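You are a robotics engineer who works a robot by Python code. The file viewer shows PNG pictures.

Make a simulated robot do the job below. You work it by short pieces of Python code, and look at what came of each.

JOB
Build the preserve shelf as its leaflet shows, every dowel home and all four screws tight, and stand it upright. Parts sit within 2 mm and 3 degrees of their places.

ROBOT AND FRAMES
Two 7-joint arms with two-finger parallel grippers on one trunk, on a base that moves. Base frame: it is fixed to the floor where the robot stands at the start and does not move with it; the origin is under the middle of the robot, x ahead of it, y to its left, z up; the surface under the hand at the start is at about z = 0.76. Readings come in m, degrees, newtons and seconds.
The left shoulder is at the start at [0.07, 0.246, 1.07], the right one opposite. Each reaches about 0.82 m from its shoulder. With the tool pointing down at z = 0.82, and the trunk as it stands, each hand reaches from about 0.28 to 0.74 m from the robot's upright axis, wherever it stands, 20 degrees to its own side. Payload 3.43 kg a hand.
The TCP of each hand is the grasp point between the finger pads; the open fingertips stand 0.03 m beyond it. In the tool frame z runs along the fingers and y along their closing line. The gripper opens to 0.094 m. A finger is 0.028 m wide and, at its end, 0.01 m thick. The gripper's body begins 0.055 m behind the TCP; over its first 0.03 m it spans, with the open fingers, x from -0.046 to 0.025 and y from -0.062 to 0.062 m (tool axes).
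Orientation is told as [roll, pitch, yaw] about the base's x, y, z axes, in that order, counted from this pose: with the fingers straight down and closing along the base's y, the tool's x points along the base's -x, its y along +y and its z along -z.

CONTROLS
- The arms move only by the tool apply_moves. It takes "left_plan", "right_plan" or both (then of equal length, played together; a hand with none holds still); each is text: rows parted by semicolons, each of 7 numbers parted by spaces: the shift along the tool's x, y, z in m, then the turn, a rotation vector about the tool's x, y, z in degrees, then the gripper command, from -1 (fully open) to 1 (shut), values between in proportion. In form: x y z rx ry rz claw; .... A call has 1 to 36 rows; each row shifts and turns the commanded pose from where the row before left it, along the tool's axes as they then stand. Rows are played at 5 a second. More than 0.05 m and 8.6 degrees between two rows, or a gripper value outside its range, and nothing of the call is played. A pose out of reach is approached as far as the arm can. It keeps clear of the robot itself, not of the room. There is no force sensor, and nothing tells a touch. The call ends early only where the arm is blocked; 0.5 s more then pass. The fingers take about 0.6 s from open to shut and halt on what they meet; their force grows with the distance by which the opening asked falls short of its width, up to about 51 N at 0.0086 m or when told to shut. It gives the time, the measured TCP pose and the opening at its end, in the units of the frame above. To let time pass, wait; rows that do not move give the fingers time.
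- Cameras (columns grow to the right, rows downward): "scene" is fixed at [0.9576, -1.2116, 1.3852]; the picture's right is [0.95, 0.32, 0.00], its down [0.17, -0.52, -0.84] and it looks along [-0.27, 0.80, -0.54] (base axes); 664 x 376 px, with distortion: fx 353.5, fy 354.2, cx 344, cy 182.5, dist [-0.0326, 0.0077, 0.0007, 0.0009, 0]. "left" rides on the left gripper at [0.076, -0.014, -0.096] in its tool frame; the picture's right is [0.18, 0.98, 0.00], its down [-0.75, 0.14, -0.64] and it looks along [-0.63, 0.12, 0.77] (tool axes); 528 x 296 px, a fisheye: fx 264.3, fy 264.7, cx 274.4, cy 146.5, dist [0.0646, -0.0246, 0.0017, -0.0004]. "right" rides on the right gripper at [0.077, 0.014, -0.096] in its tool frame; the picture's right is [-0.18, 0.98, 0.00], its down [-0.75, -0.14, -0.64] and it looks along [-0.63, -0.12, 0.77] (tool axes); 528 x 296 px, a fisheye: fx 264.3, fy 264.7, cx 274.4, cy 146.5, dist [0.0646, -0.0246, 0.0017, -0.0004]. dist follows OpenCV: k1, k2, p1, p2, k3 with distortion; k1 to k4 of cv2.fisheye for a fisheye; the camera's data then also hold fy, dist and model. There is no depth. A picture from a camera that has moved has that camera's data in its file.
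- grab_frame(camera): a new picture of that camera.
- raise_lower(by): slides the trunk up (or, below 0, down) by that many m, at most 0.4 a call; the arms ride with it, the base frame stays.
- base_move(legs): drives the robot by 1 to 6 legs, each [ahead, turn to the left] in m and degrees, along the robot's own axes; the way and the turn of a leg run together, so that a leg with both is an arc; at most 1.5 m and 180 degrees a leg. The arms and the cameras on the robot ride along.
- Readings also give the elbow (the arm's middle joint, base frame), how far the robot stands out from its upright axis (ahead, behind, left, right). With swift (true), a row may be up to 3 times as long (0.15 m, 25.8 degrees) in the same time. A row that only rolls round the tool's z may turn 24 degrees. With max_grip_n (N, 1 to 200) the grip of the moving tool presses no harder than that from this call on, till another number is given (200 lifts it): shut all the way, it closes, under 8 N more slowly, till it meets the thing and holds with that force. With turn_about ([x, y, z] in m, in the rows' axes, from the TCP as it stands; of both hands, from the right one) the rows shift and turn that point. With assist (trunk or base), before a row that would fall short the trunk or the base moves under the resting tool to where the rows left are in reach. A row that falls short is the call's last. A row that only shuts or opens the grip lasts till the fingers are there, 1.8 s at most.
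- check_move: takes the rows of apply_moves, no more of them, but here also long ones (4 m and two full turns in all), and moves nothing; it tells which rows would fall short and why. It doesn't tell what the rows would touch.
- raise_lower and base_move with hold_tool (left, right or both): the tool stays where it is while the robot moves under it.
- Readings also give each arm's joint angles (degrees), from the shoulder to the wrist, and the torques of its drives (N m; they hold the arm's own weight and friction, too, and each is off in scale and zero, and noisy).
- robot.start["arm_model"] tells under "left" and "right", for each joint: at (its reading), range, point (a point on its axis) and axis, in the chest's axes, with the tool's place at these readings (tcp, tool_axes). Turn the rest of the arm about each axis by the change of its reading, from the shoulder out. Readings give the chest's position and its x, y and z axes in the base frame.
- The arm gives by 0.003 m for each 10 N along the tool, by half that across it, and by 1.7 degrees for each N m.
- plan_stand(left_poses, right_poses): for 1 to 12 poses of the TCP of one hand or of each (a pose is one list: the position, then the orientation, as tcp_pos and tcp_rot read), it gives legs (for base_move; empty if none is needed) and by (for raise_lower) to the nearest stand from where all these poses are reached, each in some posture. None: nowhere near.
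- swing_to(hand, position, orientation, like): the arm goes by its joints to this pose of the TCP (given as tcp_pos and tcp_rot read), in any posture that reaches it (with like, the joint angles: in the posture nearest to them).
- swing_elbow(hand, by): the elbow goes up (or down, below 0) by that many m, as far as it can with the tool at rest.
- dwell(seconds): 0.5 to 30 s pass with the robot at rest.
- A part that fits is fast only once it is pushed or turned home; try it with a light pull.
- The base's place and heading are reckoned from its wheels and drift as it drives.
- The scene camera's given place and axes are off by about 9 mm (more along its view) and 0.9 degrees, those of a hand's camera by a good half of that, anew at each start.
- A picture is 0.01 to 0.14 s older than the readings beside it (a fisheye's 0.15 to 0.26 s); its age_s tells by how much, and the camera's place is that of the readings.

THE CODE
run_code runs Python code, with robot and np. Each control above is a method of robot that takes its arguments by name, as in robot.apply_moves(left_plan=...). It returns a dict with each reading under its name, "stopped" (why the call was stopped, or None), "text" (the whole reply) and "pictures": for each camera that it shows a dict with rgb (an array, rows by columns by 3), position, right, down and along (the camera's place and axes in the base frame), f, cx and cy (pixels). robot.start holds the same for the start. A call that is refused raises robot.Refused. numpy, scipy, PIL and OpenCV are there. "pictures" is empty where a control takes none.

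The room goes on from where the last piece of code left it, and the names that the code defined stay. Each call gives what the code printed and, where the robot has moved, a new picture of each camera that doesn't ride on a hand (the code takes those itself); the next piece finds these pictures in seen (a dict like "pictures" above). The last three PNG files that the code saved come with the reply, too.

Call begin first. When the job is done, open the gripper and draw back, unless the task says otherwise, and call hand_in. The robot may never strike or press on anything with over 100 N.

Request:
begin()

```text
The code runs in /workdir/runs/start0.
clock: 0.0
left_tcp_pos: [0.4681, 0.0212, 1.0632]
left_tcp_rot: [0.0, 0.0, 0.0]
left_width: 0.0939
left_joint angles: [156.6, -2.0, 36.0, 87.5, 12.4, -86.1, 63.2]
left_joint torques: [13.02, 5.55, 3.61, -5.96, 0.01, 0.09, 0.04]
left_elbow: [0.2042, 0.2203, 1.3246]
right_tcp_pos: [0.3613, -0.3788, 1.1032]
right_tcp_rot: [0.0, 0.0, -0.1]
right_width: 0.0941
right_joint angles: [163.0, 80.6, 51.9, 114.3, 4.2, -158.9, 105.3]
right_joint torques: [7.06, -10.87, 7.54, -2.86, -0.15, 0.05, 0.01]
right_elbow: [0.1087, -0.5295, 1.1313]
trunk travel left (down, up): [-0.65, 0.19]
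robot x, y, heading: [-0.0026, -0.0008, 0.0]
stands out: [0.527, 0.272, 0.31, 0.598]
chest position: [-0.0009, 0.0001, 1.0692]
chest axes: [[1.0, 0.0, -0.0001], [0.0, 1.0, 0.0002], [0.0001, -0.0002, 1.0]]
at 0 s; pictures: scene
```

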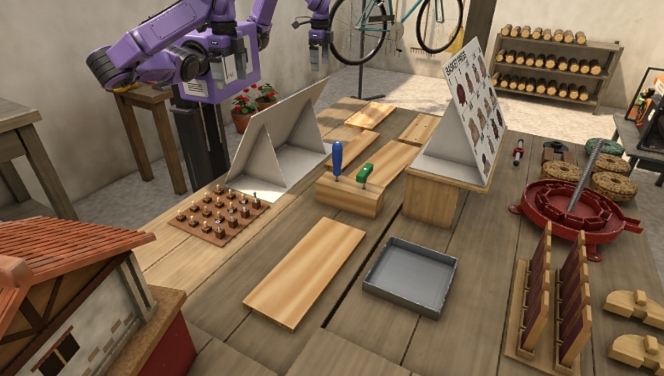

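```python
import numpy as np, cv2, time, json
from PIL import Image
print({k:(v if k not in('pictures',) else None) for k,v in robot.start.items()})
def save(img,name,s=2):
    im=Image.fromarray(np.asarray(img).astype(np.uint8))
    if s!=1: im=im.resize((int(im.width*s),int(im.height*s)),Image.LANCZOS)
    im.save(name)
for c in ['scene','left','right']:
    r=robot.grab_frame(camera=c)
    p=r['pictures'][c]
    print(c,{k:v for k,v in p.items() if k!='rgb'})
    save(p['rgb'],c+'.png',2.5)
```

```text
{'stopped': None, 'text': 'clock: 0.0\nleft_tcp_pos: [0.4681, 0.0212, 1.0632]\nleft_tcp_rot: [0.0, 0.0, 0.0]\nleft_width: 0.0939\nleft_joint angles: [156.6, -2.0, 36.0, 87.5, 12.4, -86.1, 63.2]\nleft_joint torques: [13.02, 5.55, 3.61, -5.96, 0.01, 0.09, 0.04]\nleft_elbow: [0.2042, 0.2203, 1.3246]\nright_tcp_pos: [0.3613, -0.3788, 1.1032]\nright_tcp_rot: [0.0, 0.0, -0.1]\nright_width: 0.0941\nright_joint angles: [163.0, 80.6, 51.9, 114.3, 4.2, -158.9, 105.3]\nright_joint torques: [7.06, -10.87, 7.54, -2.86, -0.15, 0.05, 0.01]\nright_elbow: [0.1087, -0.5295, 1.1313]\ntrunk travel left (down, up): [-0.65, 0.19]\nrobot x, y, heading: [-0.0026, -0.0008, 0.0]\nstands out: [0.527, 0.272, 0.31, 0.598]\nchest position: [-0.0009, 0.0001, 1.0692]\nchest axes: [[1.0, 0.0, -0.0001], [0.0, 1.0, 0.0002], [0.0001, -0.0002, 1.0]]', 'clock': 0.0, 'left_tcp_pos': [0.4681, 0.0212, 1.0632], 'left_tcp_rot': [0.0, 0.0, 0.0], 'left_width': 0.0939, 'left_joint angles': [156.6, -2.0, 36.0, 87.5, 12.4, -86.1, 63.2], 'left_joint torques': [13.02, 5.55, 3.61, -5.96, 0.01, 0.09, 0.04], 'left_elbow': [0.2042, 0.2203, 1.3246], 'right_tcp_pos': [0.3613, -0.3788, 1.1032], 'right_tcp_rot': [0.0, 0.0, -0.1], 'right_width': 0.0941, 'right_joint angles': [163.0, 80.6, 51.9, 114.3, 4.2, -158.9, 105.3], 'right_joint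 torques': [7.06, -10.87, 7.54, -2.86, -0.15, 0.05, 0.01], 'right_elbow': [0.1087, -0.5295, 1.1313], 'trunk travel left (down, up)': [-0.65, 0.19], 'robot x, y, heading': [-0.0026, -0.0008, 0.0], 'stands out': [0.527, 0.272, 0.31, 0.598], 'chest position': [-0.0009, 0.0001, 1.0692], 'chest axes': [[1.0, 0.0, -0.0001], [0.0, 1.0, 0.0002], [0.0001, -0.0002, 1.0]], 'pictures': None, 'arm_model': {'left': {'at': [156.56, -1.99, 36.01, 87.55, 12.44, -86.11, 63.15], 'range': [[-66.0, 170.0], [-23.0, 147.0], [-147.0, 147.0], [2.0, 144.0], [-164.0, 164.0], [-164.0, 164.0], [-172.0, 172.0]], 'point': [[0.0699, 0.1773, 0.0], [0.0699, 0.2465, 0.0], [0.1044, 0.2435, 0.0797], [0.2067, 0.2191, 0.2554], [0.2979, 0.1558, 0.2508], [0.4686, 0.0219, 0.1824], [0.4686, 0.0219, 0.1274]], 'axis': [[0.0, -1.0, 0.0002], [-0.9175, 0.0001, 0.3977], [-0.3975, 0.0345, -0.917], [0.5506, 0.8084, -0.2083], [-0.7504, 0.5886, 0.3008], [-0.7727, -0.3909, 0.5001], [-0.0002, 0.0002, 1.0]], 'slides': [False, False, False, False, False, False, False], 'tcp': [0.4686, 0.0219, -0.0076], 'tool_axes': [[-1.0, 0.0, -0.0002], [0.0, 1.0, -0.0002], [0.0002, -0.0002, -1.0]]}, 'right': {'at': [163.02, 80.65, 51.94, 114.26, 4.16, -158.87, 105.25], 'range': [[-66.0, 170.0], [-23.0, 147.0], [-147.0, 147.0], [2.0, 144.0], [-164.0, 164.0], [-164.0, 164.0], [-172.0, 172.0]], 'point': [[0.0699, -0.1769, 0.0001], [0.0699, -0.2461, 0.0001], [0.074, -0.3318, 0.0136], [0.1078, -0.528, 0.0619], [0.1967, -0.4972, 0.121], [0.3615, -0.3784, 0.2232], [0.3616, -0.3785, 0.1682]], 'axis': [[0.0, -1.0, 0.0002], [0.9564, -0.0001, -0.292], [0.0475, -0.9867, 0.1556], [-0.5754, 0.1003, 0.8117], [0.7249, 0.5221, 0.4493], [0.8357, 0.2277, -0.4997], [0.0008, -0.0009, -1.0]], 'slides': [False, False, False, False, False, False, False], 'tcp': [0.3617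, -0.3786, 0.0332], 'tool_axes': [[-1.0, -0.0004, -0.0008], [-0.0004, 1.0, -0.0009], [0.0008, -0.0009, -1.0]]}}}
scene {'position': array([ 0.9576, -1.2116,  1.3852]), 'right': array([0.9486, 0.3164, 0.    ]), 'down': array([ 0.1721, -0.5162, -0.839 ]), 'along': array([-0.2654,  0.7959, -0.5441]), 'f': 353.5, 'cx': 344.0, 'cy': 182.5, 'fy': 354.2, 'dist': array([-0.0326,  0.0077,  0.0007,  0.0009,  0.    ]), 'model': 'radial', 'age_s': 0.053}
left {'position': array([0.3938, 0.0081, 1.1601]), 'right': array([-1.837e-01,  9.830e-01,  5.000e-04]), 'down': array([0.7529, 0.1404, 0.643 ]), 'along': array([ 0.632 ,  0.1186, -0.7658]), 'f': 264.3, 'cx': 274.4, 'cy': 146.5, 'fy': 264.7, 'dist': array([ 0.0646, -0.0246,  0.0017, -0.0004]), 'model': 'fisheye', 'age_s': 0.241}
right {'position': array([ 0.2849, -0.3653,  1.1991]), 'right': array([ 0.1846,  0.9828, -0.    ]), 'down': array([ 0.7523, -0.1414,  0.6434]), 'along': array([ 0.6324, -0.1188, -0.7655]), 'f': 264.3, 'cx': 274.4, 'cy': 146.5, 'fy': 264.7, 'dist': array([ 0.0646, -0.0246,  0.0017, -0.0004]), 'model': 'fisheye', 'age_s': 0.202}
at 0 s; pictures: scene.png, left.png, right.png
```

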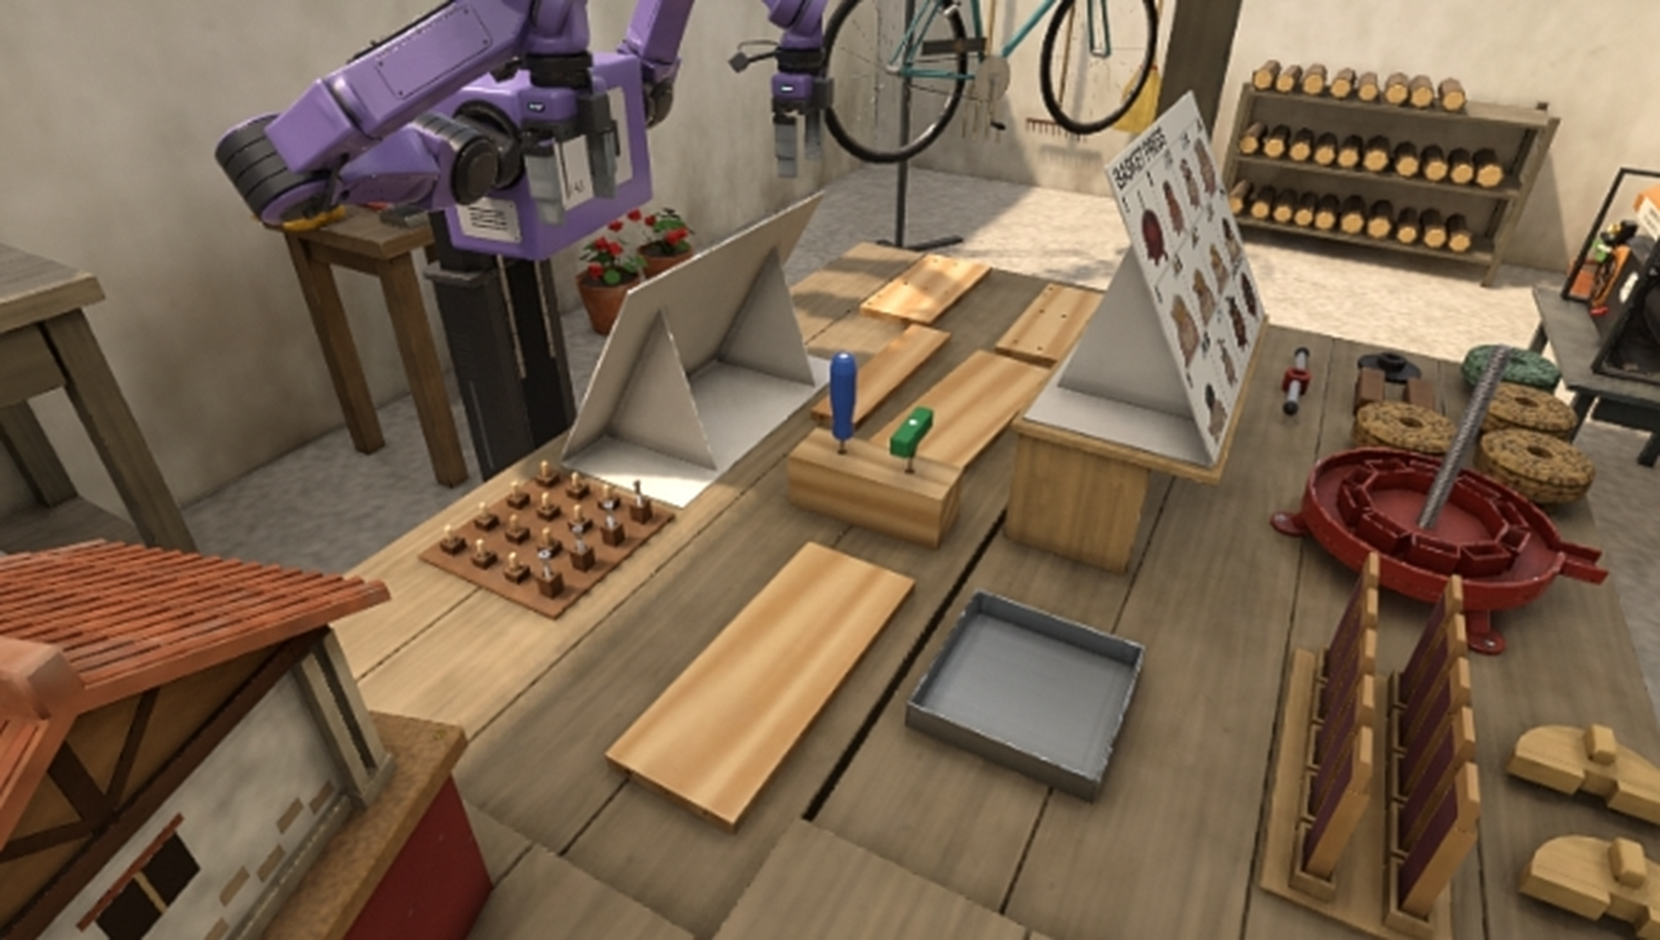

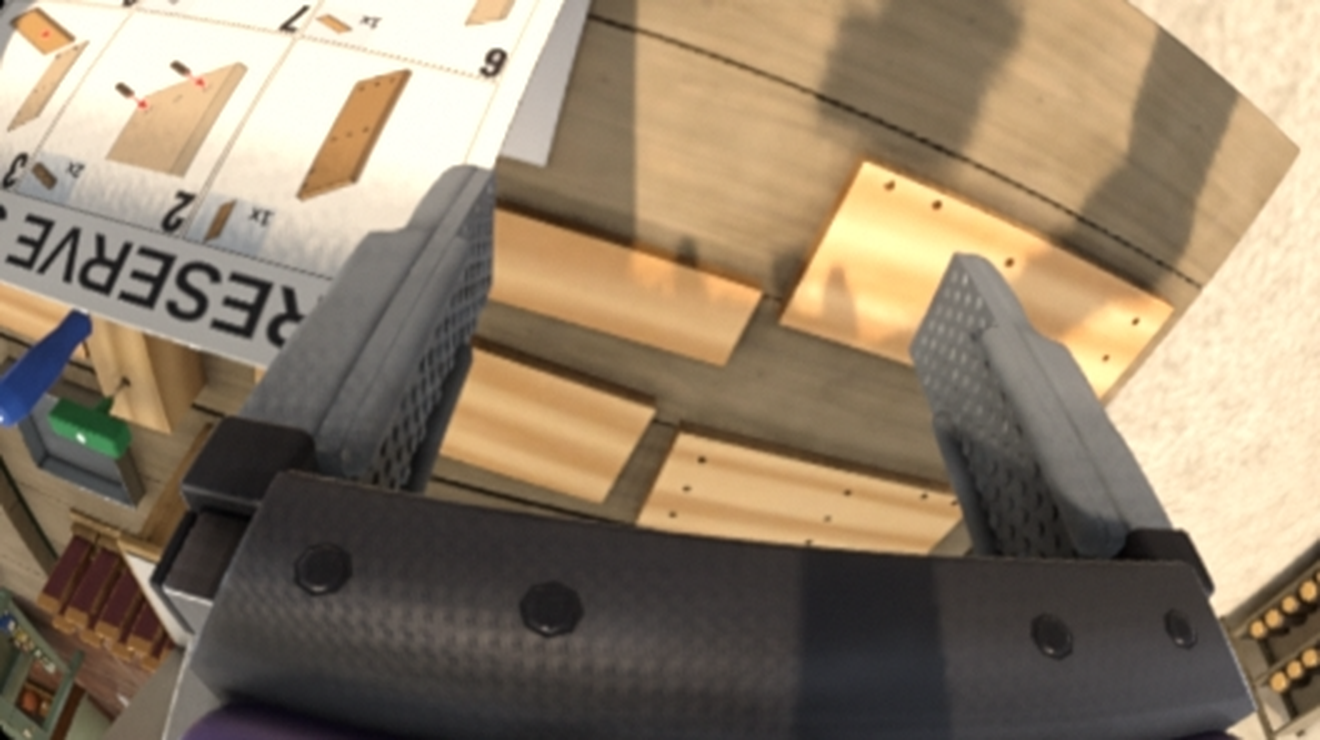

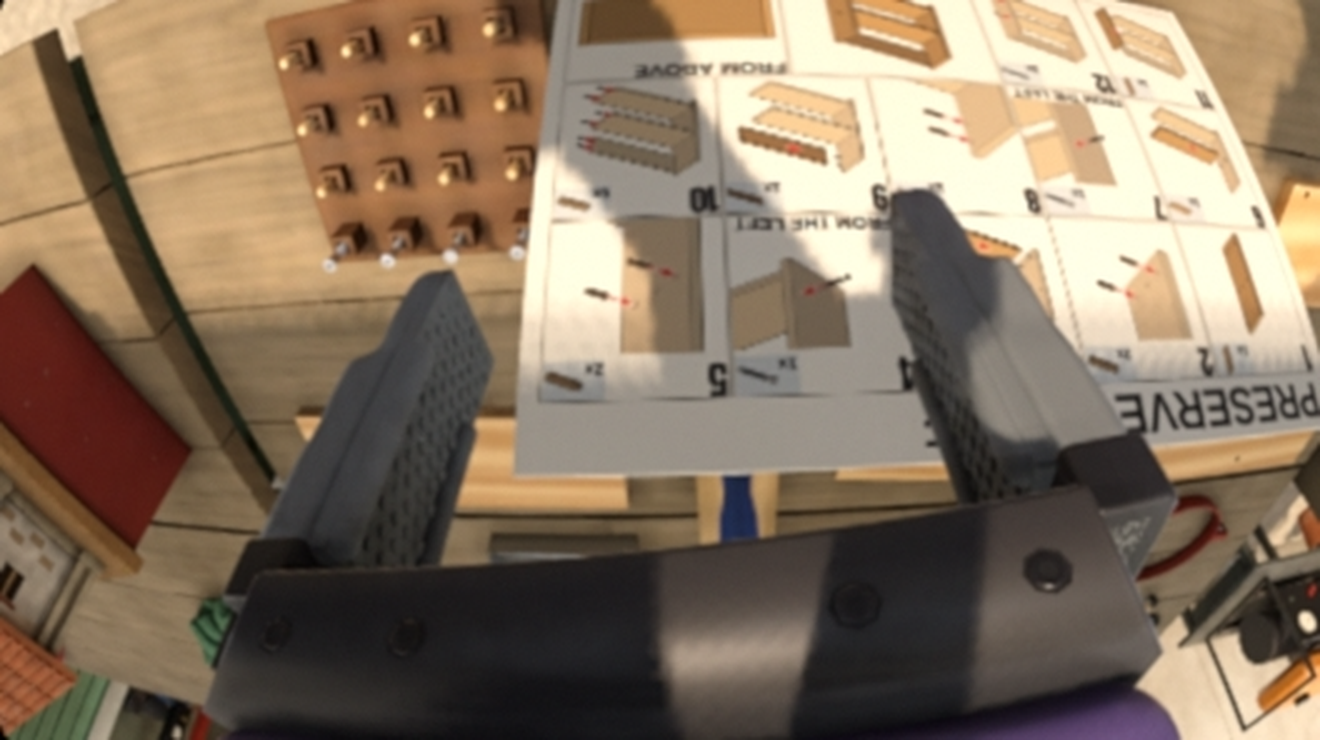

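```python
lib = r'''
import numpy as np, cv2, time, json, pickle
from PIL import Image, ImageDraw
from scipy.spatial.transform import Rotation as Rot
from scipy.optimize import least_squares
np.set_printoptions(precision=4,suppress=True,linewidth=160)
R0=np.diag([-1.,1,-1])
def A(*x): return np.array(x[0] if len(x)==1 else x,float)
def unit(v): v=np.array(v,float); return v/np.linalg.norm(v)
def rpy2R(r): return Rot.from_euler('xyz',r,degrees=True).as_matrix()@R0
def R2rpy(R): return Rot.from_matrix(R@R0.T).as_euler('xyz',degrees=True)
def rv(v): return Rot.from_rotvec(np.array(v,float),degrees=True).as_matrix()
def Rx(a): return rv([a,0,0])
def Ry(a): return rv([0,a,0])
def Rz(a): return rv([0,0,a])
def R_zy(z,y):
    z=unit(z); y=A(y); y=unit(y-z*(y@z)); return np.c_[np.cross(y,z),y,z]
def R_zx(z,x):
    z=unit(z); x=A(x); x=unit(x-z*(x@z)); return np.c_[x,np.cross(z,x),z]
def save(img,name,s=2):
    im=Image.fromarray(np.clip(np.asarray(img),0,255).astype(np.uint8))
    if s!=1: im=im.resize((int(im.width*s),int(im.height*s)),Image.BICUBIC)
    im.save(name)
def camR(p):
    M=np.c_[p['right'],p['down'],p['along']]
    U,_,V=np.linalg.svd(M); return U@V
def projc(p,Q):
    Q=np.atleast_2d(Q); d=p['dist']
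    if p['model']=='fisheye':
        r=np.hypot(Q[:,0],Q[:,1])+1e-12; th=np.arctan2(r,Q[:,2]); t2=th*th
        td=th*(1+t2*(d[0]+t2*(d[1]+t2*(d[2]+t2*d[3]))))
        td=np.where(th>1.6,10,td)
        x=Q[:,0]/r*td; y=Q[:,1]/r*td
    else:
        z=np.maximum(Q[:,2],1e-6); a=Q[:,0]/z; b=Q[:,1]/z; r2=a*a+b*b
        k=1+d[0]*r2+d[1]*r2*r2+d[4]*r2**3
        x=a*k+2*d[2]*a*b+d[3]*(r2+2*a*a); y=b*k+d[2]*(r2+2*b*b)+2*d[3]*a*b
    return np.c_[p['f']*x+p['cx'],p['fy']*y+p['cy']]
def proj(p,P):
    P=np.array(P,float); one=P.ndim==1
    uv=projc(p,(np.atleast_2d(P)-p['position'])@camR(p))
    return uv[0] if one else uv
def rayc(p,uv):
    uv=np.atleast_2d(np.array(uv,float)); d=p['dist']
    x=(uv[:,0]-p['cx'])/p['f']; y=(uv[:,1]-p['cy'])/p['fy']
    if p['model']=='fisheye':
        td=np.hypot(x,y)+1e-12; th=td.copy()
        for i in range(20):
            t2=th*th; th=td/(1+t2*(d[0]+t2*(d[1]+t2*(d[2]+t2*d[3]))))
        return np.c_[x/td*np.sin(th),y/td*np.sin(th),np.cos(th)]
    a=x.copy(); b=y.copy()
    for i in range(20):
        r2=a*a+b*b; k=1+d[0]*r2+d[1]*r2*r2+d[4]*r2**3
        a,b=(x-2*d[2]*a*b-d[3]*(r2+2*a*a))/k,(y-d[2]*(r2+2*b*b)-2*d[3]*a*b)/k
    v=np.c_[a,b,np.ones_like(a)]; return v/np.linalg.norm(v,axis=1)[:,None]
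def ray(p,uv):
    r=rayc(p,uv)@camR(p).T
    return r[0] if np.ndim(uv)==1 else r
def hitp(p,uv,P0,n):
    r=ray(p,uv); n=A(n); t=((A(P0)-p['position'])@n)/(r@n)
    return p['position']+r*(t[...,None] if np.ndim(uv)>1 else t)
def hit(p,uv,z): return hitp(p,uv,[0,0,z],[0,0,1])
def tri(obs):
    M=np.zeros((3,3)); b=np.zeros(3)
    for p,uv in obs:
        r=ray(p,uv); N=np.eye(3)-np.outer(r,r); M+=N; b+=N@p['position']
    P=np.linalg.solve(M,b)
    return P,[np.round(proj(p,P)-A(uv),1) for p,uv in obs]
def plane_view(p,O,ex,ey,w,h,res):
    "picture of plane: O centre, ex picture right, ey picture down, w,h in m, res m/px"
    nx,ny=int(round(w/res)),int(round(h/res))
    a,b=np.meshgrid((np.arange(nx)-(nx-1)/2)*res,(np.arange(ny)-(ny-1)/2)*res)
    P=A(O)+a.reshape(-1,1)*A(ex)+b.reshape(-1,1)*A(ey)
    uv=proj(p,P).astype(np.float32).reshape(ny,nx,2)
    return cv2.remap(np.ascontiguousarray(p['rgb']),uv[...,0],uv[...,1],cv2.INTER_CUBIC)
def top(p,c,w,h,res,grid=0.05):
    "top view, picture up = +x, picture right = -y"
    im=plane_view(p,c,[0,-1,0],[-1,0,0],w,h,res).copy()
    ny,nx=im.shape[:2]
    if grid:
        for k in range(int(np.ceil((c[1]-w/2)/grid)),int(np.floor((c[1]+w/2)/grid))+1):
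            u=int(round((c[1]-k*grid)/res+(nx-1)/2)); cv2.line(im,(u,0),(u,10),(0,255,255),1); cv2.putText(im,'%.3g'%(k*grid),(u-14,24),0,0.4,(0,255,255),1)
            for j in range(int(np.ceil((c[0]-h/2)/grid)),int(np.floor((c[0]+h/2)/grid))+1):
                v=int(round((c[0]-j*grid)/res+(ny-1)/2)); cv2.drawMarker(im,(u,v),(0,255,255),cv2.MARKER_CROSS,5,1)
        for j in range(int(np.ceil((c[0]-h/2)/grid)),int(np.floor((c[0]+h/2)/grid))+1):
            v=int(round((c[0]-j*grid)/res+(ny-1)/2)); cv2.line(im,(0,v),(10,v),(0,255,255),1); cv2.putText(im,'%.3g'%(j*grid),(12,v+4),0,0.4,(0,255,255),1)
    return im
def crop(p,u0,v0,u1,v1,s=6,marks=None,tick=10):
    im=np.ascontiguousarray(p['rgb'][v0:v1,u0:u1]); im=cv2.resize(im,None,fx=s,fy=s,interpolation=cv2.INTER_CUBIC)
    f=lambda u,v:(int(round((u-u0+.5)*s-.5)),int(round((v-v0+.5)*s-.5)))
    if tick:
        for u in range((u0//tick+1)*tick,u1,tick):
            x=f(u,0)[0]; cv2.line(im,(x,0),(x,7),(0,255,255),1); cv2.putText(im,str(u),(x-12,19),0,0.38,(0,255,255),1)
        for v in range((v0//tick+1)*tick,v1,tick):
            y=f(0,v)[1]; cv2.line(im,(0,y),(7,y),(0,255,255),1); cv2.putText(im,str(v),(9,y+4),0,0.38,(0,255,255),1)
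    if marks is not None:
        for m in np.atleast_2d(marks): cv2.drawMarker(im,f(*m),(0,255,0),cv2.MARKER_CROSS,9,1)
    return im
'''
open('lib.py','w').write(lib); exec(lib)
S0=robot.grab_frame(camera='scene')['pictures']['scene']
L0=robot.grab_frame(camera='left')['pictures']['left']
Rr0=robot.grab_frame(camera='right')['pictures']['right']
print(tri([(S0,(629/2.5,293/2.5)),(Rr0,(516/2.5,472/2.5))]))
print(hit(S0,(562/2.5,460/2.5),0.76), hit(S0,(682/2.5,505/2.5),0.76))
print(hitp(S0,(823/2.5,192/2.5),[0,0,1.0],[0,0,1]))
save(top(S0,[0.7,-0.2,0.77],1.7,1.2,0.0012,0.1),'a.png',1)
```

```text
(array([ 0.4606, -0.4693,  1.031 ]), [array([ 1.4, -0.8]), array([-3.2, -2.8])])
[ 0.2885 -0.4277  0.76  ] [ 0.4838 -0.4665  0.76  ]
[0.4881 0.0212 1.    ]
at 0 s; pictures: a.png
```

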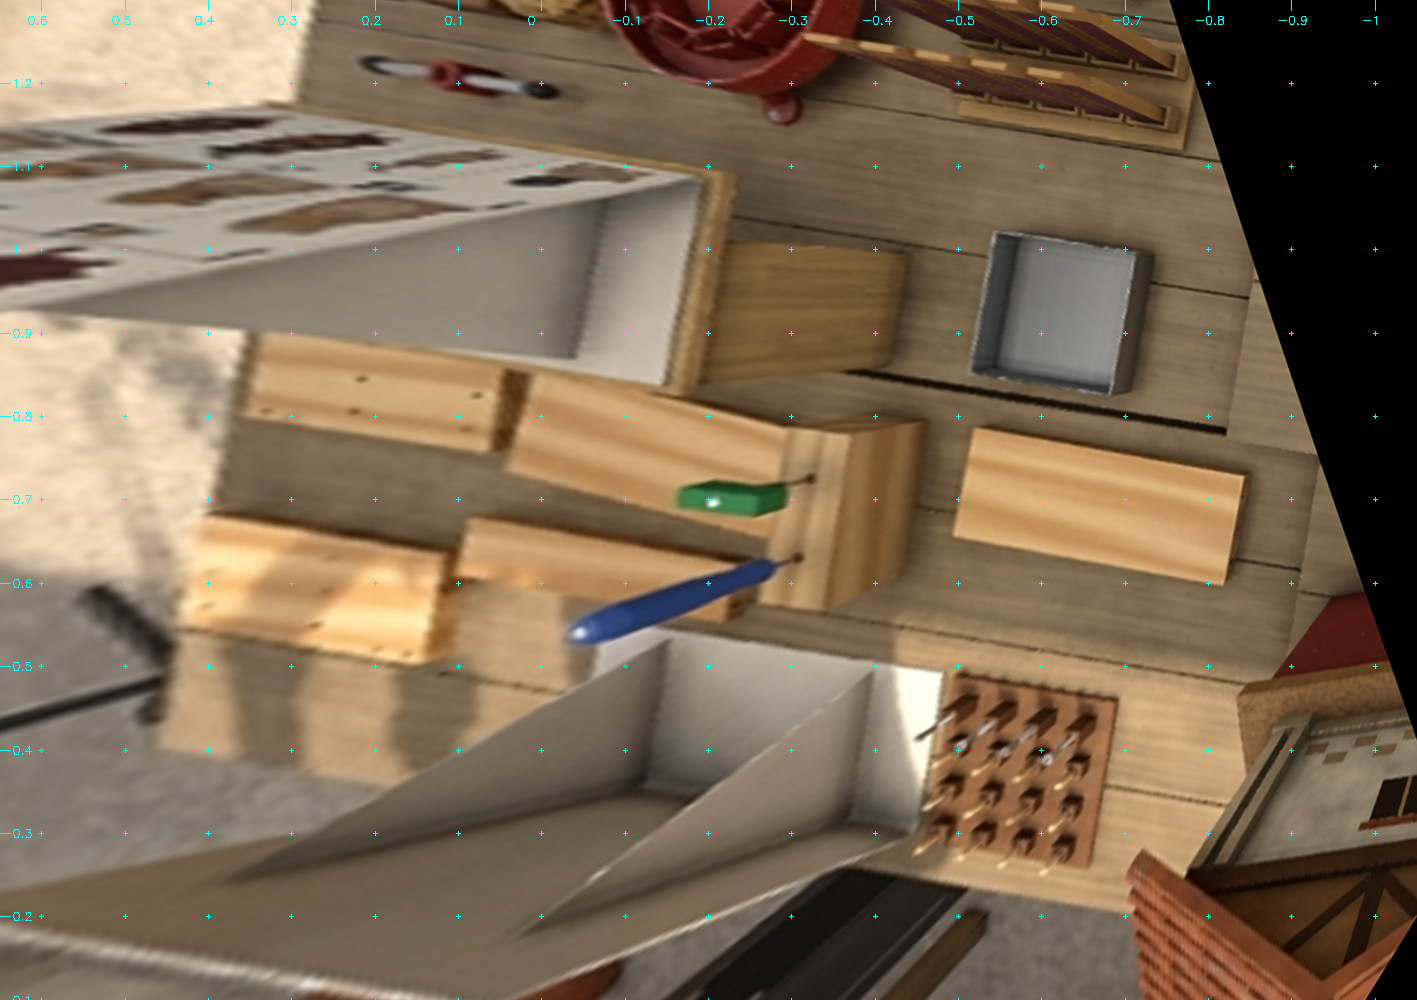

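```python
lib2 = r'''
ST={}
def upd(r):
    for k,v in r.items():
        if k not in('pictures','text'): ST[k]=v
    return r
def pose(h): return A(ST[h+'_tcp_pos']), rpy2R(ST[h+'_tcp_rot'])
def grab(c):
    r=robot.grab_frame(camera=c); upd(r); p=dict(r['pictures'][c]); p['cam']=c
    if c!='scene' and c+'_tcp_pos' in r: p['tcp']=pose(c)
    p['base']=ST.get('robot x, y, heading')
    return p
GR={'left':-1.,'right':-1.}
def w2g(w): return float(np.clip(1-2*w/0.094,-1,1))
def rows_to(p0,R0_,p1,R1,g,step=0.03,ang=7.,n=None):
    w=Rot.from_matrix(R0_.T@R1).as_rotvec(degrees=True); d=A(p1)-p0
    if n is None: n=max(1,int(np.ceil(np.linalg.norm(d)/step-1e-9)),int(np.ceil(np.linalg.norm(w)/ang-1e-9)))
    out=[]; R=R0_
    for i in range(n):
        out.append(list(R.T@d/n)+list(w/n)+[g]); R=R@rv(w/n)
    return out
def txt(rows): return '; '.join(' '.join('%.6f'%x for x in r) for r in rows)
def status(h=None):
    for k in ([h] if h else ['left','right']):
        print(k,A(ST[k+'_tcp_pos']),ST[k+'_tcp_rot'],'w',ST[k+'_width'],'q',ST[k+'_joint angles'],'el',ST[k+'_elbow'])
def chk(h,p1,R1):
    p0,Ra=pose(h); r=robot.check_move(**{h+'_plan':txt(rows_to(p0,Ra,p1,R1,GR[h],n=1))}); return r['text']
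'''
open('lib2.py','w').write(lib2); exec(lib2)
upd(robot.start)
r=robot.grab_frame(camera='right'); print(r.keys()); print(r['text'])
for uv in [(450,485),(370,452),(490,478),(610,332),(185,548)]: print(uv,hit(S0,A(uv)/2.5,0))
for p,rr in [([0.30,-0.33,1.02],[0,-20,-9]),([0.30,-0.2,1.02],[0,-20,-9]),([0.27,-0.33,0.93],[0,-20,-9])]:
    print(chk('right',p,rpy2R(rr)))
print(chk('left',[0.33,-0.12,1.02],rpy2R([0,-20,-20])))
```

```text
dict_keys(['stopped', 'text', 'taken', 'pictures'])
taken
(450, 485) [-0.7477  0.3183  0.    ]
(370, 452) [-1.0903  0.3822  0.    ]
(490, 478) [-0.6638  0.3824  0.    ]
(610, 332) [-0.8612  1.3215  0.    ]
(185, 548) [-1.2025 -0.1266  0.    ]
right hand would fall short: row 1 (row 1: joint 4 at its end (1 is at the shoulder); short by 0.021 m and 4.0 degrees; the last pose is in reach with the trunk moved by -0.05 m; with assist the robot looks for a place from which the rows are in reach)
right hand would fall short: row 1 (row 1: joint 4 at its end (1 is at the shoulder); short by 0.055 m and 6.0 degrees; the last pose is in reach with the trunk moved by -0.1 m; with assist the robot looks for a place from which the rows are in reach)
right hand would fall short: row 1 (row 1: joint 4 at its end (1 is at the shoulder); short by 0.084 m and 9.0 degrees; the last pose is in reach with the trunk moved by -0.2 m; with assist the robot looks for a place from which the rows are in reach)
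every row is in reach
at 0 s; pictures: scene
```

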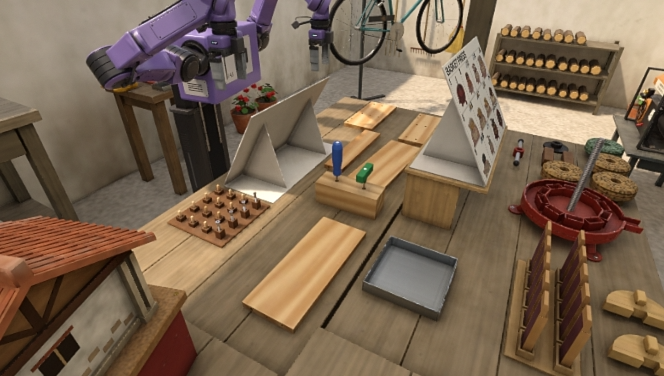

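```python
for uv in [(100,282),(0,245),(0,312),(285,225),(385,250),(440,225)]: print(uv,[hit(S0,A(uv)/2.5,z) for z in (0.7,0.8,0.9)])
save(crop(S0,0,0,330,250,4,tick=20),'a.png',1)
```

```text
(100, 282) [array([-1.121 , -0.0749,  0.7   ]), array([-0.8176, -0.2408,  0.8   ]), array([-0.5143, -0.4067,  0.9   ])]
(0, 245) [array([-1.5976,  0.0185,  0.7   ]), array([-1.2247, -0.161 ,  0.8   ]), array([-0.8518, -0.3405,  0.9   ])]
(0, 312) [array([-1.1586, -0.2493,  0.7   ]), array([-0.8498, -0.3898,  0.8   ]), array([-0.5409, -0.5302,  0.9   ])]
(285, 225) [array([-1.0461,  0.3328,  0.7   ]), array([-0.7536,  0.1074,  0.8   ]), array([-0.4612, -0.118 ,  0.9   ])]
(385, 250) [array([-0.6702,  0.2642,  0.7   ]), array([-0.4326,  0.0488,  0.8   ]), array([-0.1951, -0.1666,  0.9   ])]
(440, 225) [array([-0.6712,  0.4459,  0.7   ]), array([-0.4334,  0.204 ,  0.8   ]), array([-0.1957, -0.0379,  0.9   ])]
at 0 s; pictures: a.png
```

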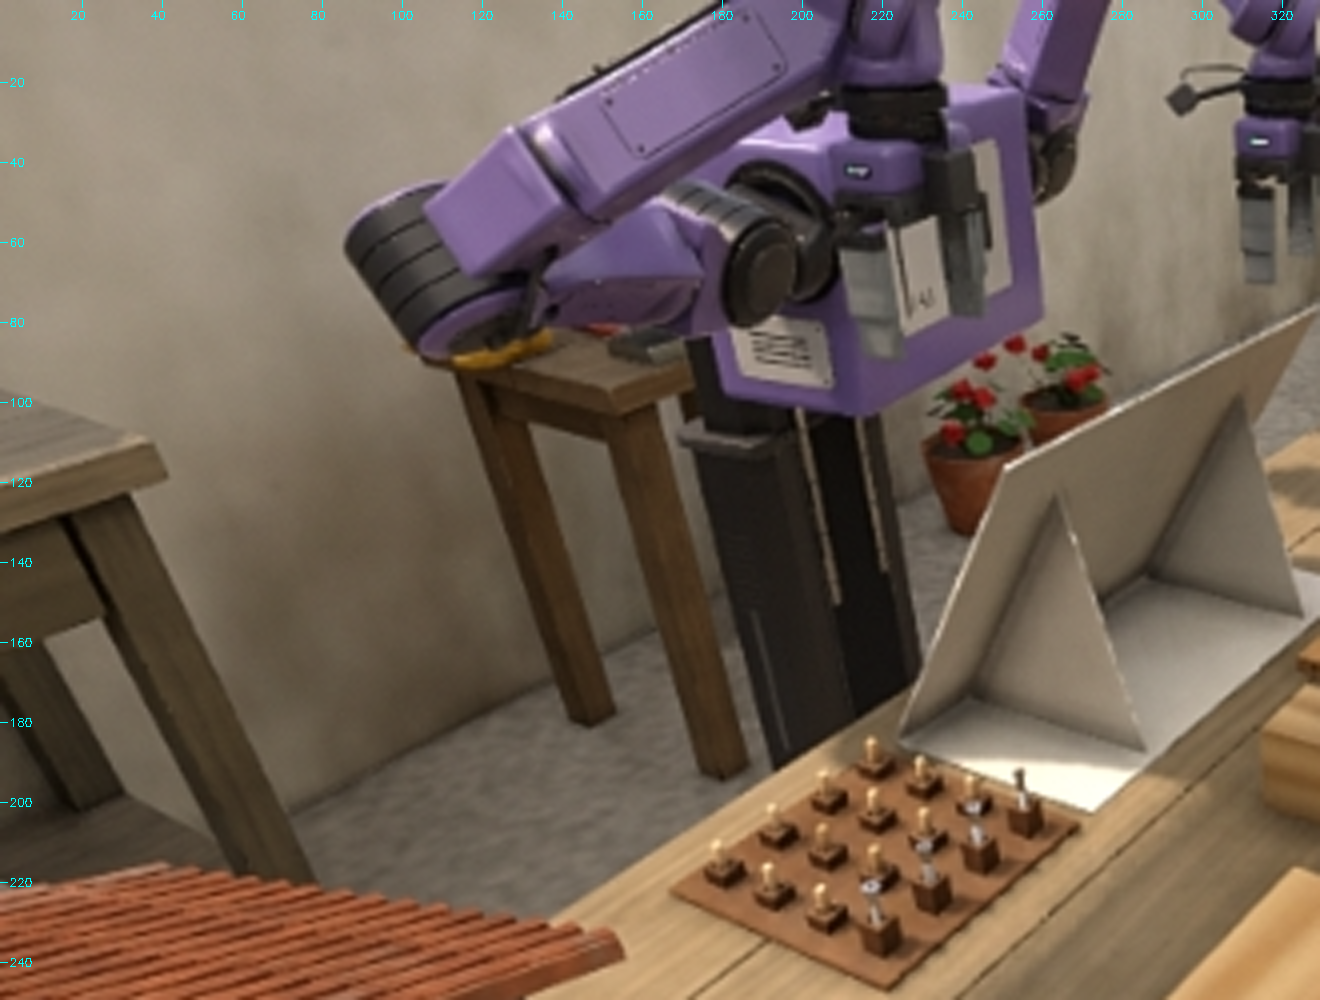

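```python
lib3 = r'''
def play(h,rows,**kw):
    r=None
    for i in range(0,len(rows),36):
        r=upd(robot.apply_moves(**{h+'_plan':txt(rows[i:i+36])},**kw))
        if r['stopped']: print('STOPPED',r['stopped']); break
    ST['text']=r['text']
    return r
def mv(h,p1=None,R1=None,g=None,step=0.03,ang=7.,n=None,quiet=False,**kw):
    p0,Ra=pose(h)
    if p1 is None: p1=p0
    if R1 is None: R1=Ra
    R1=np.array(R1,float)
    if R1.shape==(3,): R1=rpy2R(R1)
    if g is not None: GR[h]=g
    r=play(h,rows_to(p0,Ra,p1,R1,GR[h],step,ang,n),**kw)
    p,R=pose(h); e=(p-A(p1))*1000; ea=Rot.from_matrix(R@R1.T).as_rotvec(degrees=True)
    if not quiet or np.linalg.norm(e)>3: print(h,'at',p,ST[h+'_tcp_rot'],'err mm',np.round(e,1),'deg',np.round(ea,1),'w',ST[h+'_width'])
    return r
'''
open('lib3.py','w').write(lib3); exec(lib3)
r=upd(robot.base_move(legs=[[-0.14,0]])); print(r['text'])
for p,rr in [([0.31,-0.35,1.05],[0,-20,-9]),([0.31,-0.2,1.05],[0,-20,-9]),([0.27,-0.35,0.93],[0,-20,-9]),([0.28,-0.2,0.93],[0,-20,-9])]:
    print(chk('right',p,rpy2R(rr)))
```

```text
clock: 1.5
left_tcp_pos: [0.3339, 0.0204, 1.06]
left_tcp_rot: [0.0, 0.2, 0.0]
left_width: 0.0939
left_joint angles: [156.5, -2.0, 36.0, 87.6, 12.4, -86.1, 63.1]
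left_joint torques: [13.26, 5.63, 3.66, -5.92, 0.13, 0.04, 0.06]
left_elbow: [0.0716, 0.2164, 1.3244]
right_tcp_pos: [0.2244, -0.3798, 1.1022]
right_tcp_rot: [0.0, 0.1, -0.2]
right_width: 0.0941
right_joint angles: [163.0, 80.7, 51.9, 114.3, 4.1, -158.8, 105.2]
right_joint torques: [7.08, -10.72, 7.66, -2.71, -0.05, 0.0, 0.0]
right_elbow: [-0.0301, -0.5256, 1.1333]
trunk travel left (down, up): [-0.65, 0.19]
robot x, y, heading: [-0.139, -0.0012, -0.1]
stands out: [0.531, 0.272, 0.31, 0.598]
chest position: [-0.1348, -0.0008, 1.0703]
chest axes: [[1.0, -0.0023, -0.0028], [0.0023, 1.0, 0.0003], [0.0028, -0.0003, 1.0]]
every row is in reach
every row is in reach
every row is in reach
every row is in reach
at 1 s; pictures: scene
```

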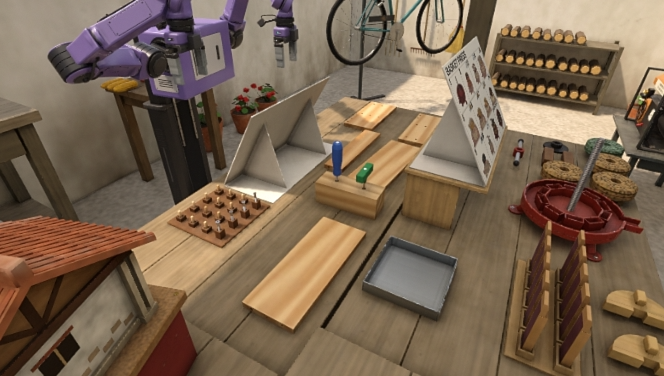

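```python
mv('right',[0.33,-0.26,1.12],[0,-25,0])
P1=grab('right')
save(P1['rgb'][::-1,::-1],'a.png',3)
status()
```

```text
right at [ 0.3284 -0.2605  1.1196] [0.0, -24.8, 0.1] err mm [-1.6 -0.5 -0.4] deg [-0.   0.2  0.1] w 0.0941
left [0.3303 0.0206 1.0633] [0.0, 0.0, -0.1] w 0.0939 q [156.5, -2.0, 36.0, 87.5, 12.5, -86.2, 63.2] el [0.0716, 0.2164, 1.3244]
right [ 0.3284 -0.2605  1.1196] [0.0, -24.8, 0.1] w 0.0941 q [142.2, 63.8, 70.7, 114.9, -41.7, -109.4, 84.0] el [0.0338, -0.4943, 1.1858]
at 3 s; pictures: scene, a.png
```

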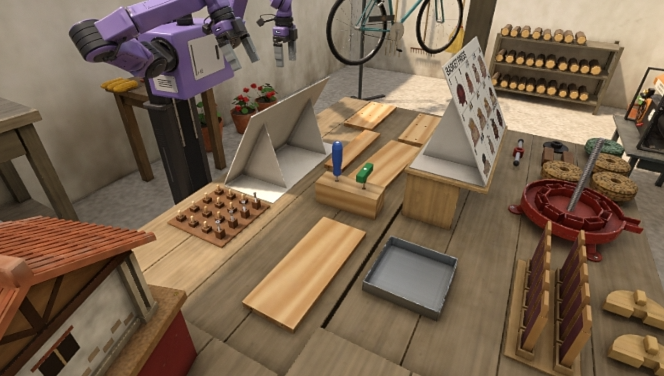

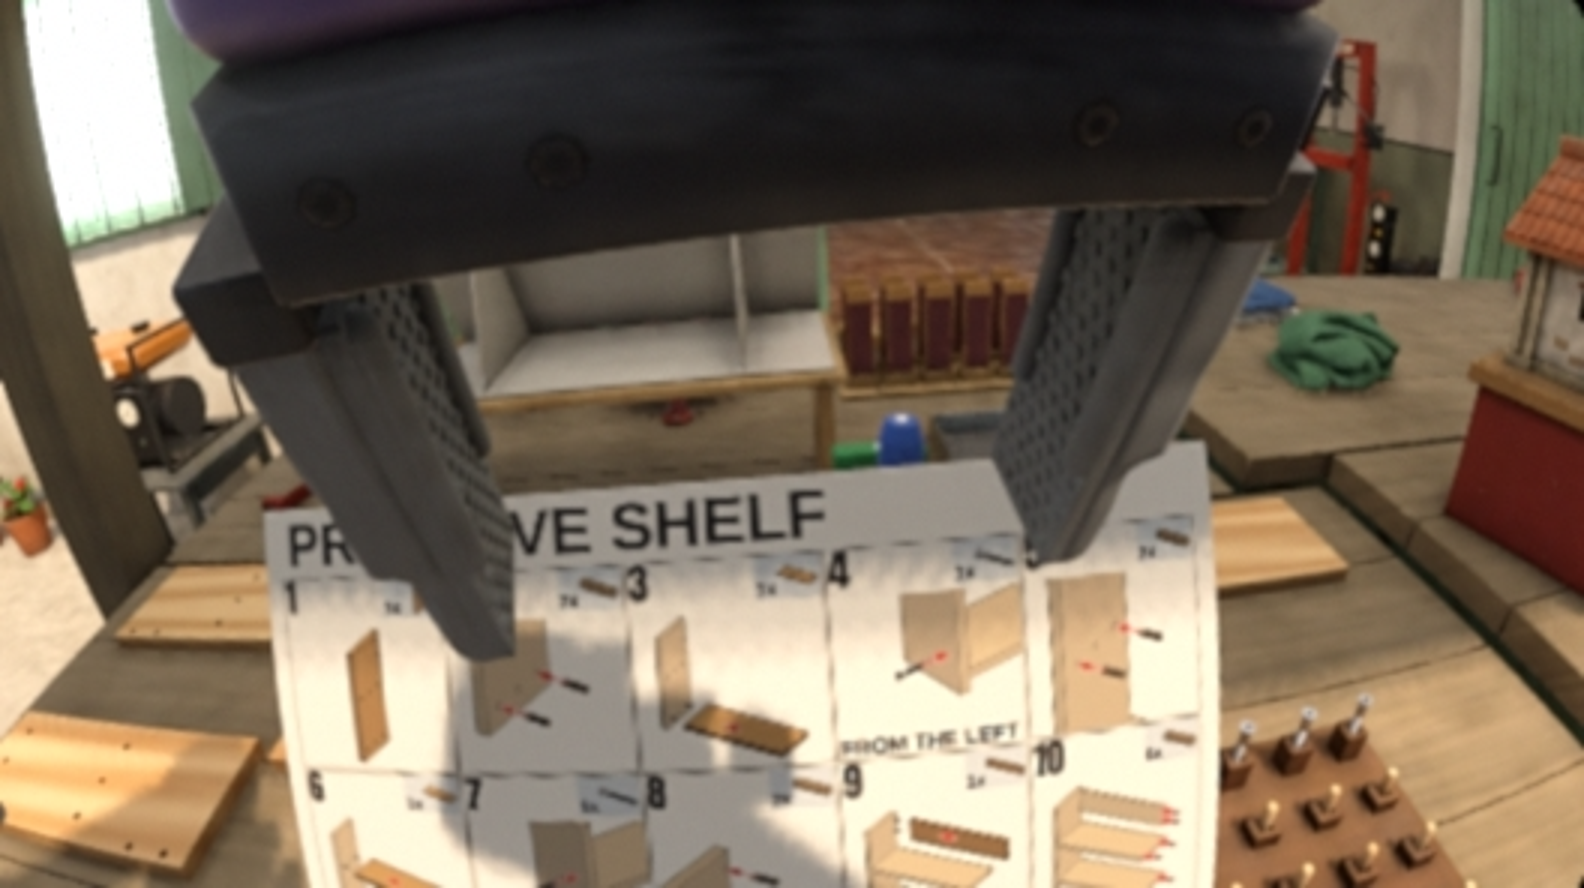

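```python
fl=lambda x,y,s=3:(527-((x+.5)/s-.5),295-((y+.5)/s-.5))
a,e=tri([(P1,fl(1205,443)),(Rr0,(516/2.5,472/2.5))]); print(a,e)
b,e=tri([(P1,fl(317,787)),(L0,(492/2.5,63/2.5)),(Rr0,(1258/2.5,212/2.5))]); print(b,e)
c,e=tri([(P1,fl(1050,760)),(Rr0,(704/2.5,198/2.5))]); print(c,e)
d,e=tri([(P1,fl(637,583)),(L0,(14/2.5,172/2.5))]); print(d,e)
f,e=tri([(P1,fl(263,511)),(S0,(823/2.5,192/2.5))]); print(f,e)
Q=np.array([a,b,c,d,f]); U,s,V=np.linalg.svd(Q-Q.mean(0)); print(V,s,Q.mean(0))
```

```text
[ 0.4628 -0.4671  1.0319] [array([0.5, 0.5]), array([-0.6, -0.8])]
[ 0.4685 -0.0553  0.9114] [array([ 2.1, -2.2]), array([-2.7,  2.5]), array([-0.6,  0.4])]
[ 0.4167 -0.3821  0.9202] [array([0.4, 0.4]), array([-0.4, -0.4])]
[ 0.4871 -0.2267  0.9928] [array([ 0.2, -1.1]), array([-0.8,  1.2])]
[ 0.5216 -0.0637  1.0301] [array([-1.4, -2.2]), array([ 0.3, -1. ])]
[[ 0.1327  0.99   -0.0486]
 [-0.4478  0.0162 -0.894 ]
 [ 0.8842 -0.1404 -0.4455]] [0.3741 0.1289 0.0071] [ 0.4714 -0.239   0.9773]
at 3 s; pictures: none, as the robot has not moved
```

```python
LO=A(0.4628,-0.4671,1.032); Lex=unit([-0.148,-0.989,0]); Ln=unit([-0.893,0.134,0.43]); Ley=np.cross(Lex,Ln)
if Ley[2]>0: Ley=-Ley
print(Ley)
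LTL=LO-0.408*Lex
def Lp(a,b): return LTL+a*Lex+b*Ley
CAMP={'left':A(0.076,-0.014,-0.096),'right':A(0.077,0.014,-0.096)}
def leafpose(h,a,b,clear=0.025,pitch=-38,yaw=None):
    yaw=(-8.5+(8 if h=='right' else -8)) if yaw is None else yaw
    R=Rz(-8.5)@Ry(pitch)@Rz(yaw+8.5)@R0
    tips=np.array([[x,y,0.03] for x in(-.014,.014) for y in(-.058,.058)])
    rel=(tips-CAMP[h])@R.T
    dep=(-rel@Ln).max()
    c=Lp(a,b)+Ln*(dep+clear)
    return c-R@CAMP[h],R
for a in (0.35,0.2,0.06):
  for b in (0.06,0.14,0.22):
    p,R=leafpose('right',a,b); print(a,b,p,R2rpy(R),chk('right',p,R)[:150])
```

```text
[-0.4252  0.0636 -0.9029]
0.35 0.06 [ 0.4019 -0.4024  1.0288] [ -6.2056 -37.5656   1.6123] every row is in reach
0.35 0.14 [ 0.3678 -0.3973  0.9566] [ -6.2056 -37.5656   1.6123] every row is in reach
0.35 0.22 [ 0.3338 -0.3922  0.8843] [ -6.2056 -37.5656   1.6123] every row is in reach
0.2 0.06 [ 0.4241 -0.2541  1.0288] [ -6.2056 -37.5656   1.6123] every row is in reach
0.2 0.14 [ 0.39   -0.249   0.9566] [ -6.2056 -37.5656   1.6123] every row is in reach
0.2 0.22 [ 0.356  -0.2439  0.8843] [ -6.2056 -37.5656   1.6123] every row is in reach
0.06 0.06 [ 0.4448 -0.1156  1.0288] [ -6.2056 -37.5656   1.6123] every row is in reach
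0.06 0.14 [ 0.4108 -0.1105  0.9566] [ -6.2056 -37.5656   1.6123] every row is in reach
0.06 0.22 [ 0.3768 -0.1054  0.8843] [ -6.2056 -37.5656   1.6123] every row is in reach
at 3 s; pictures: scene
```

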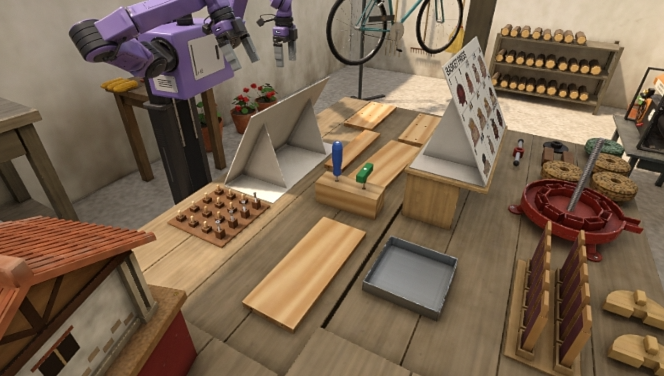

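```python
mv('left',[0.36,0.22,1.08],[0,0,0])
LP={}
for (a,b) in [(0.28,0.06),(0.2,0.06),(0.12,0.06),(0.045,0.06)]:
    p,R=leafpose('right',a,b,clear=0.03); mv('right',p,R,quiet=True); LP[a,b]=grab('right')
ims=[plane_view(LP[k],Lp(k[0],0.075),Lex,Ley,0.13,0.11,0.00018) for k in [(0.045,0.06),(0.12,0.06),(0.2,0.06),(0.28,0.06)]]
save(np.vstack([np.hstack(ims[:2]),np.hstack(ims[2:])]),'a.png',1)
save(LP[0.12,0.06]['rgb'][::-1,::-1],'b.png',2)
```

```text
left at [0.3589 0.22   1.0777] [0.0, 0.0, -0.2] err mm [-1.1  0.  -2.3] deg [ 0.   0.  -0.2] w 0.0939
at 11 s; pictures: scene, a.png, b.png
```

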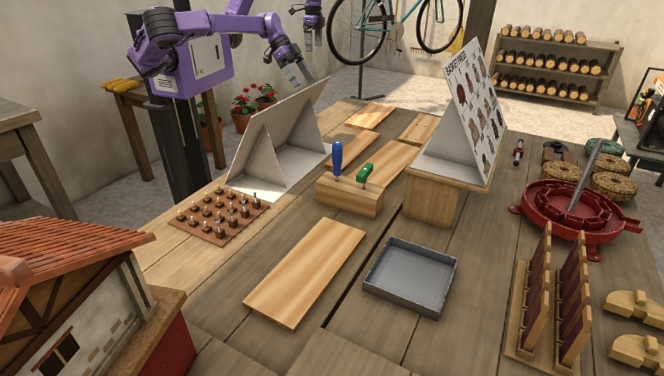

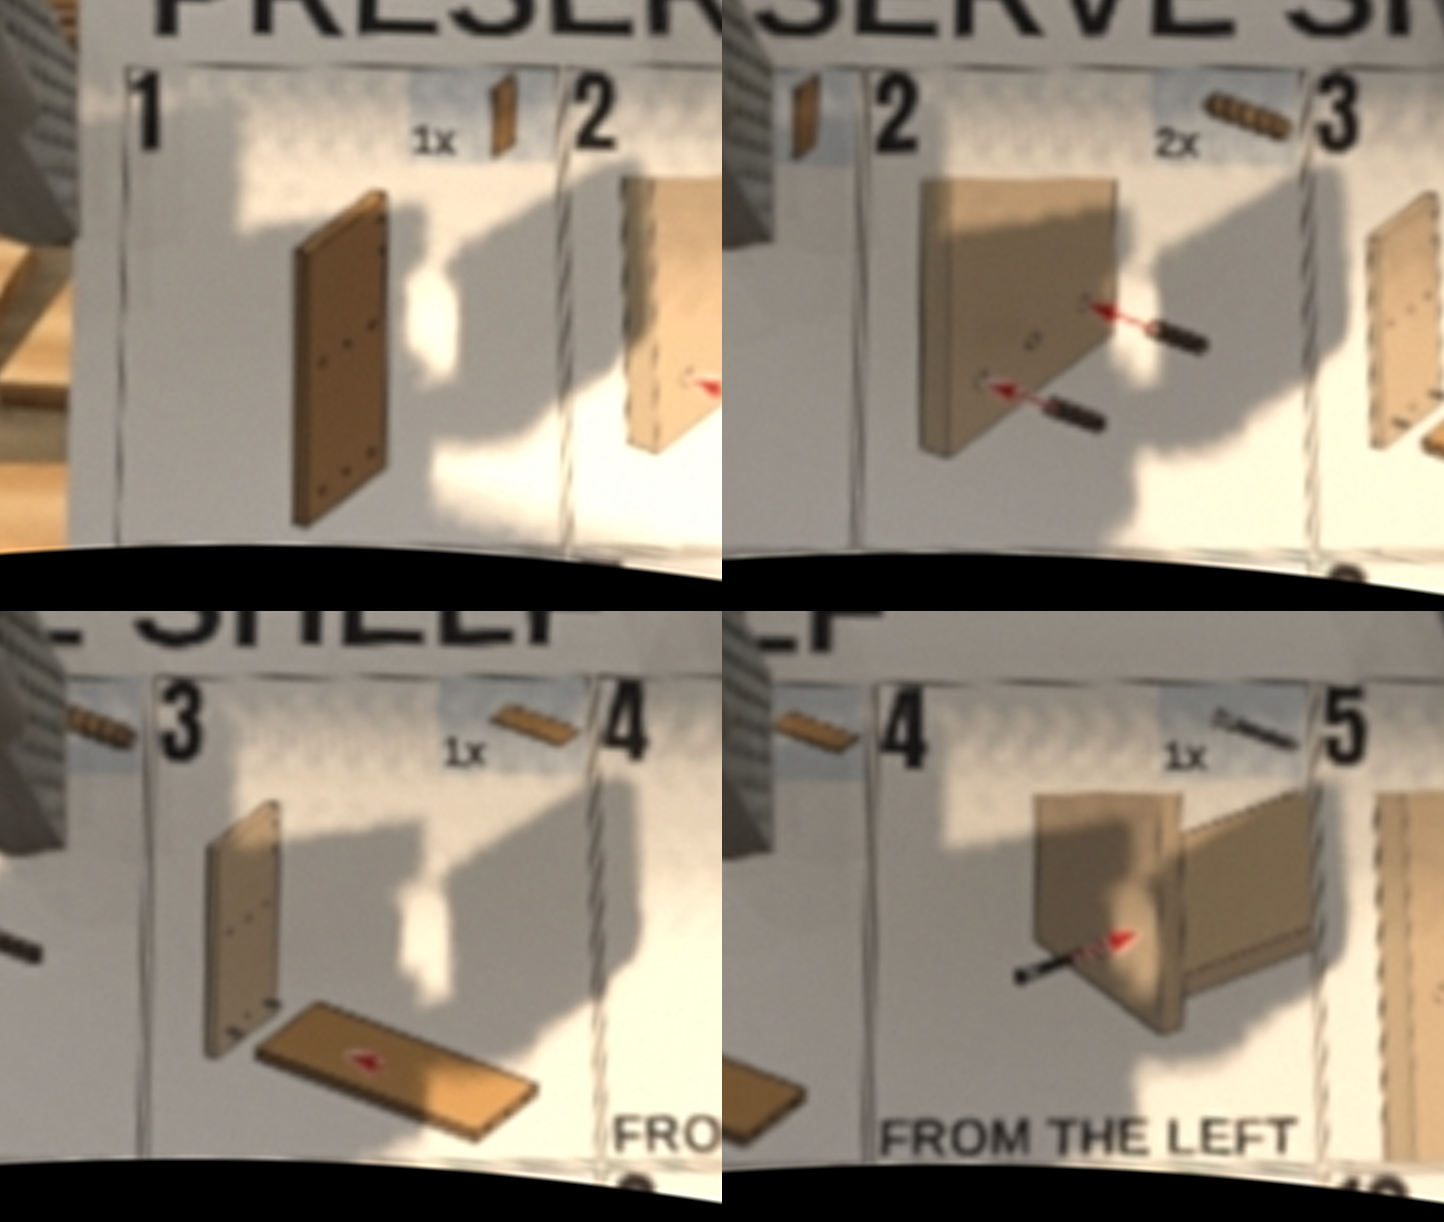

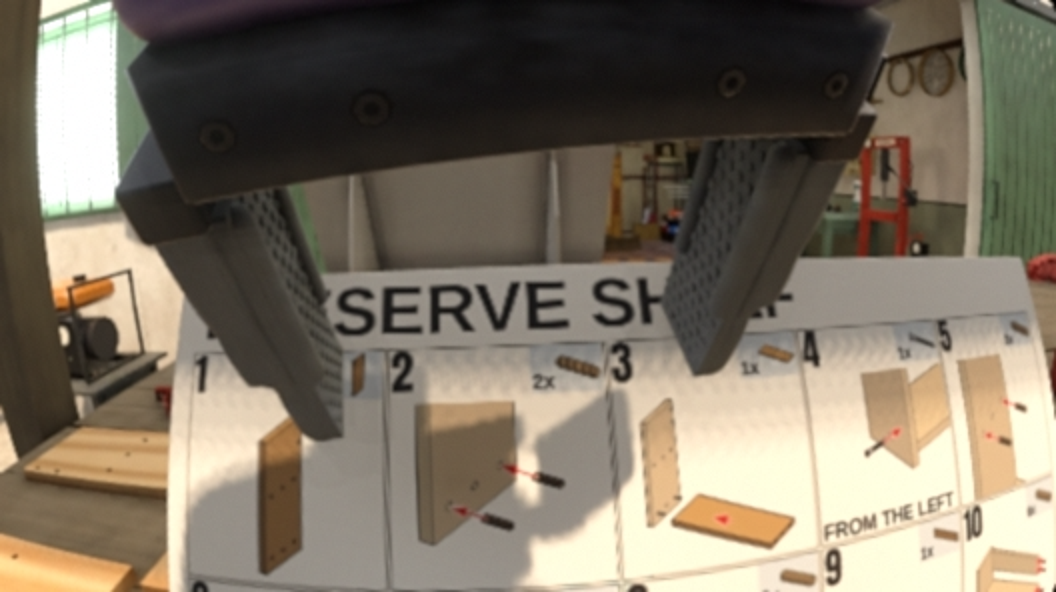

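```python
for (a,b) in [(0.045,0.15),(0.12,0.15),(0.2,0.15),(0.28,0.15),(0.36,0.15),(0.36,0.065)]:
    p,R=leafpose('right',a,b,clear=0.03); mv('right',p,R,quiet=True); LP[a,b]=grab('right')
ims=[plane_view(LP[k],Lp(k[0]+0.003,k[1]+0.012),Lex,Ley,0.095,0.1,0.00018) for k in [(0.36,0.065),(0.045,0.15),(0.12,0.15),(0.2,0.15),(0.28,0.15),(0.36,0.15)]]
save(np.vstack([np.hstack(ims[:3]),np.hstack(ims[3:])]),'a.png',1)
for (a,b) in [(0.36,0.235),(0.28,0.235),(0.2,0.235),(0.12,0.235),(0.045,0.235)]:
    p,R=leafpose('right',a,b,clear=0.03); mv('right',p,R,quiet=True); LP[a,b]=grab('right')
ims=[plane_view(LP[k],Lp(k[0]+0.003,k[1]+0.012),Lex,Ley,0.095,0.1,0.00018) for k in [(0.045,0.235),(0.12,0.235),(0.2,0.235),(0.28,0.235),(0.36,0.235),(0.36,0.235)]]
save(np.vstack([np.hstack(ims[:3]),np.hstack(ims[3:])]),'b.png',1)
```

```text
right at [ 0.3208 -0.403   0.8747] [-6.2, -37.6, 1.9] err mm [-0.7 -2.5  1.8] deg [ 0.  -0.   0.3] w 0.0941
at 25 s; pictures: scene, a.png, b.png
```

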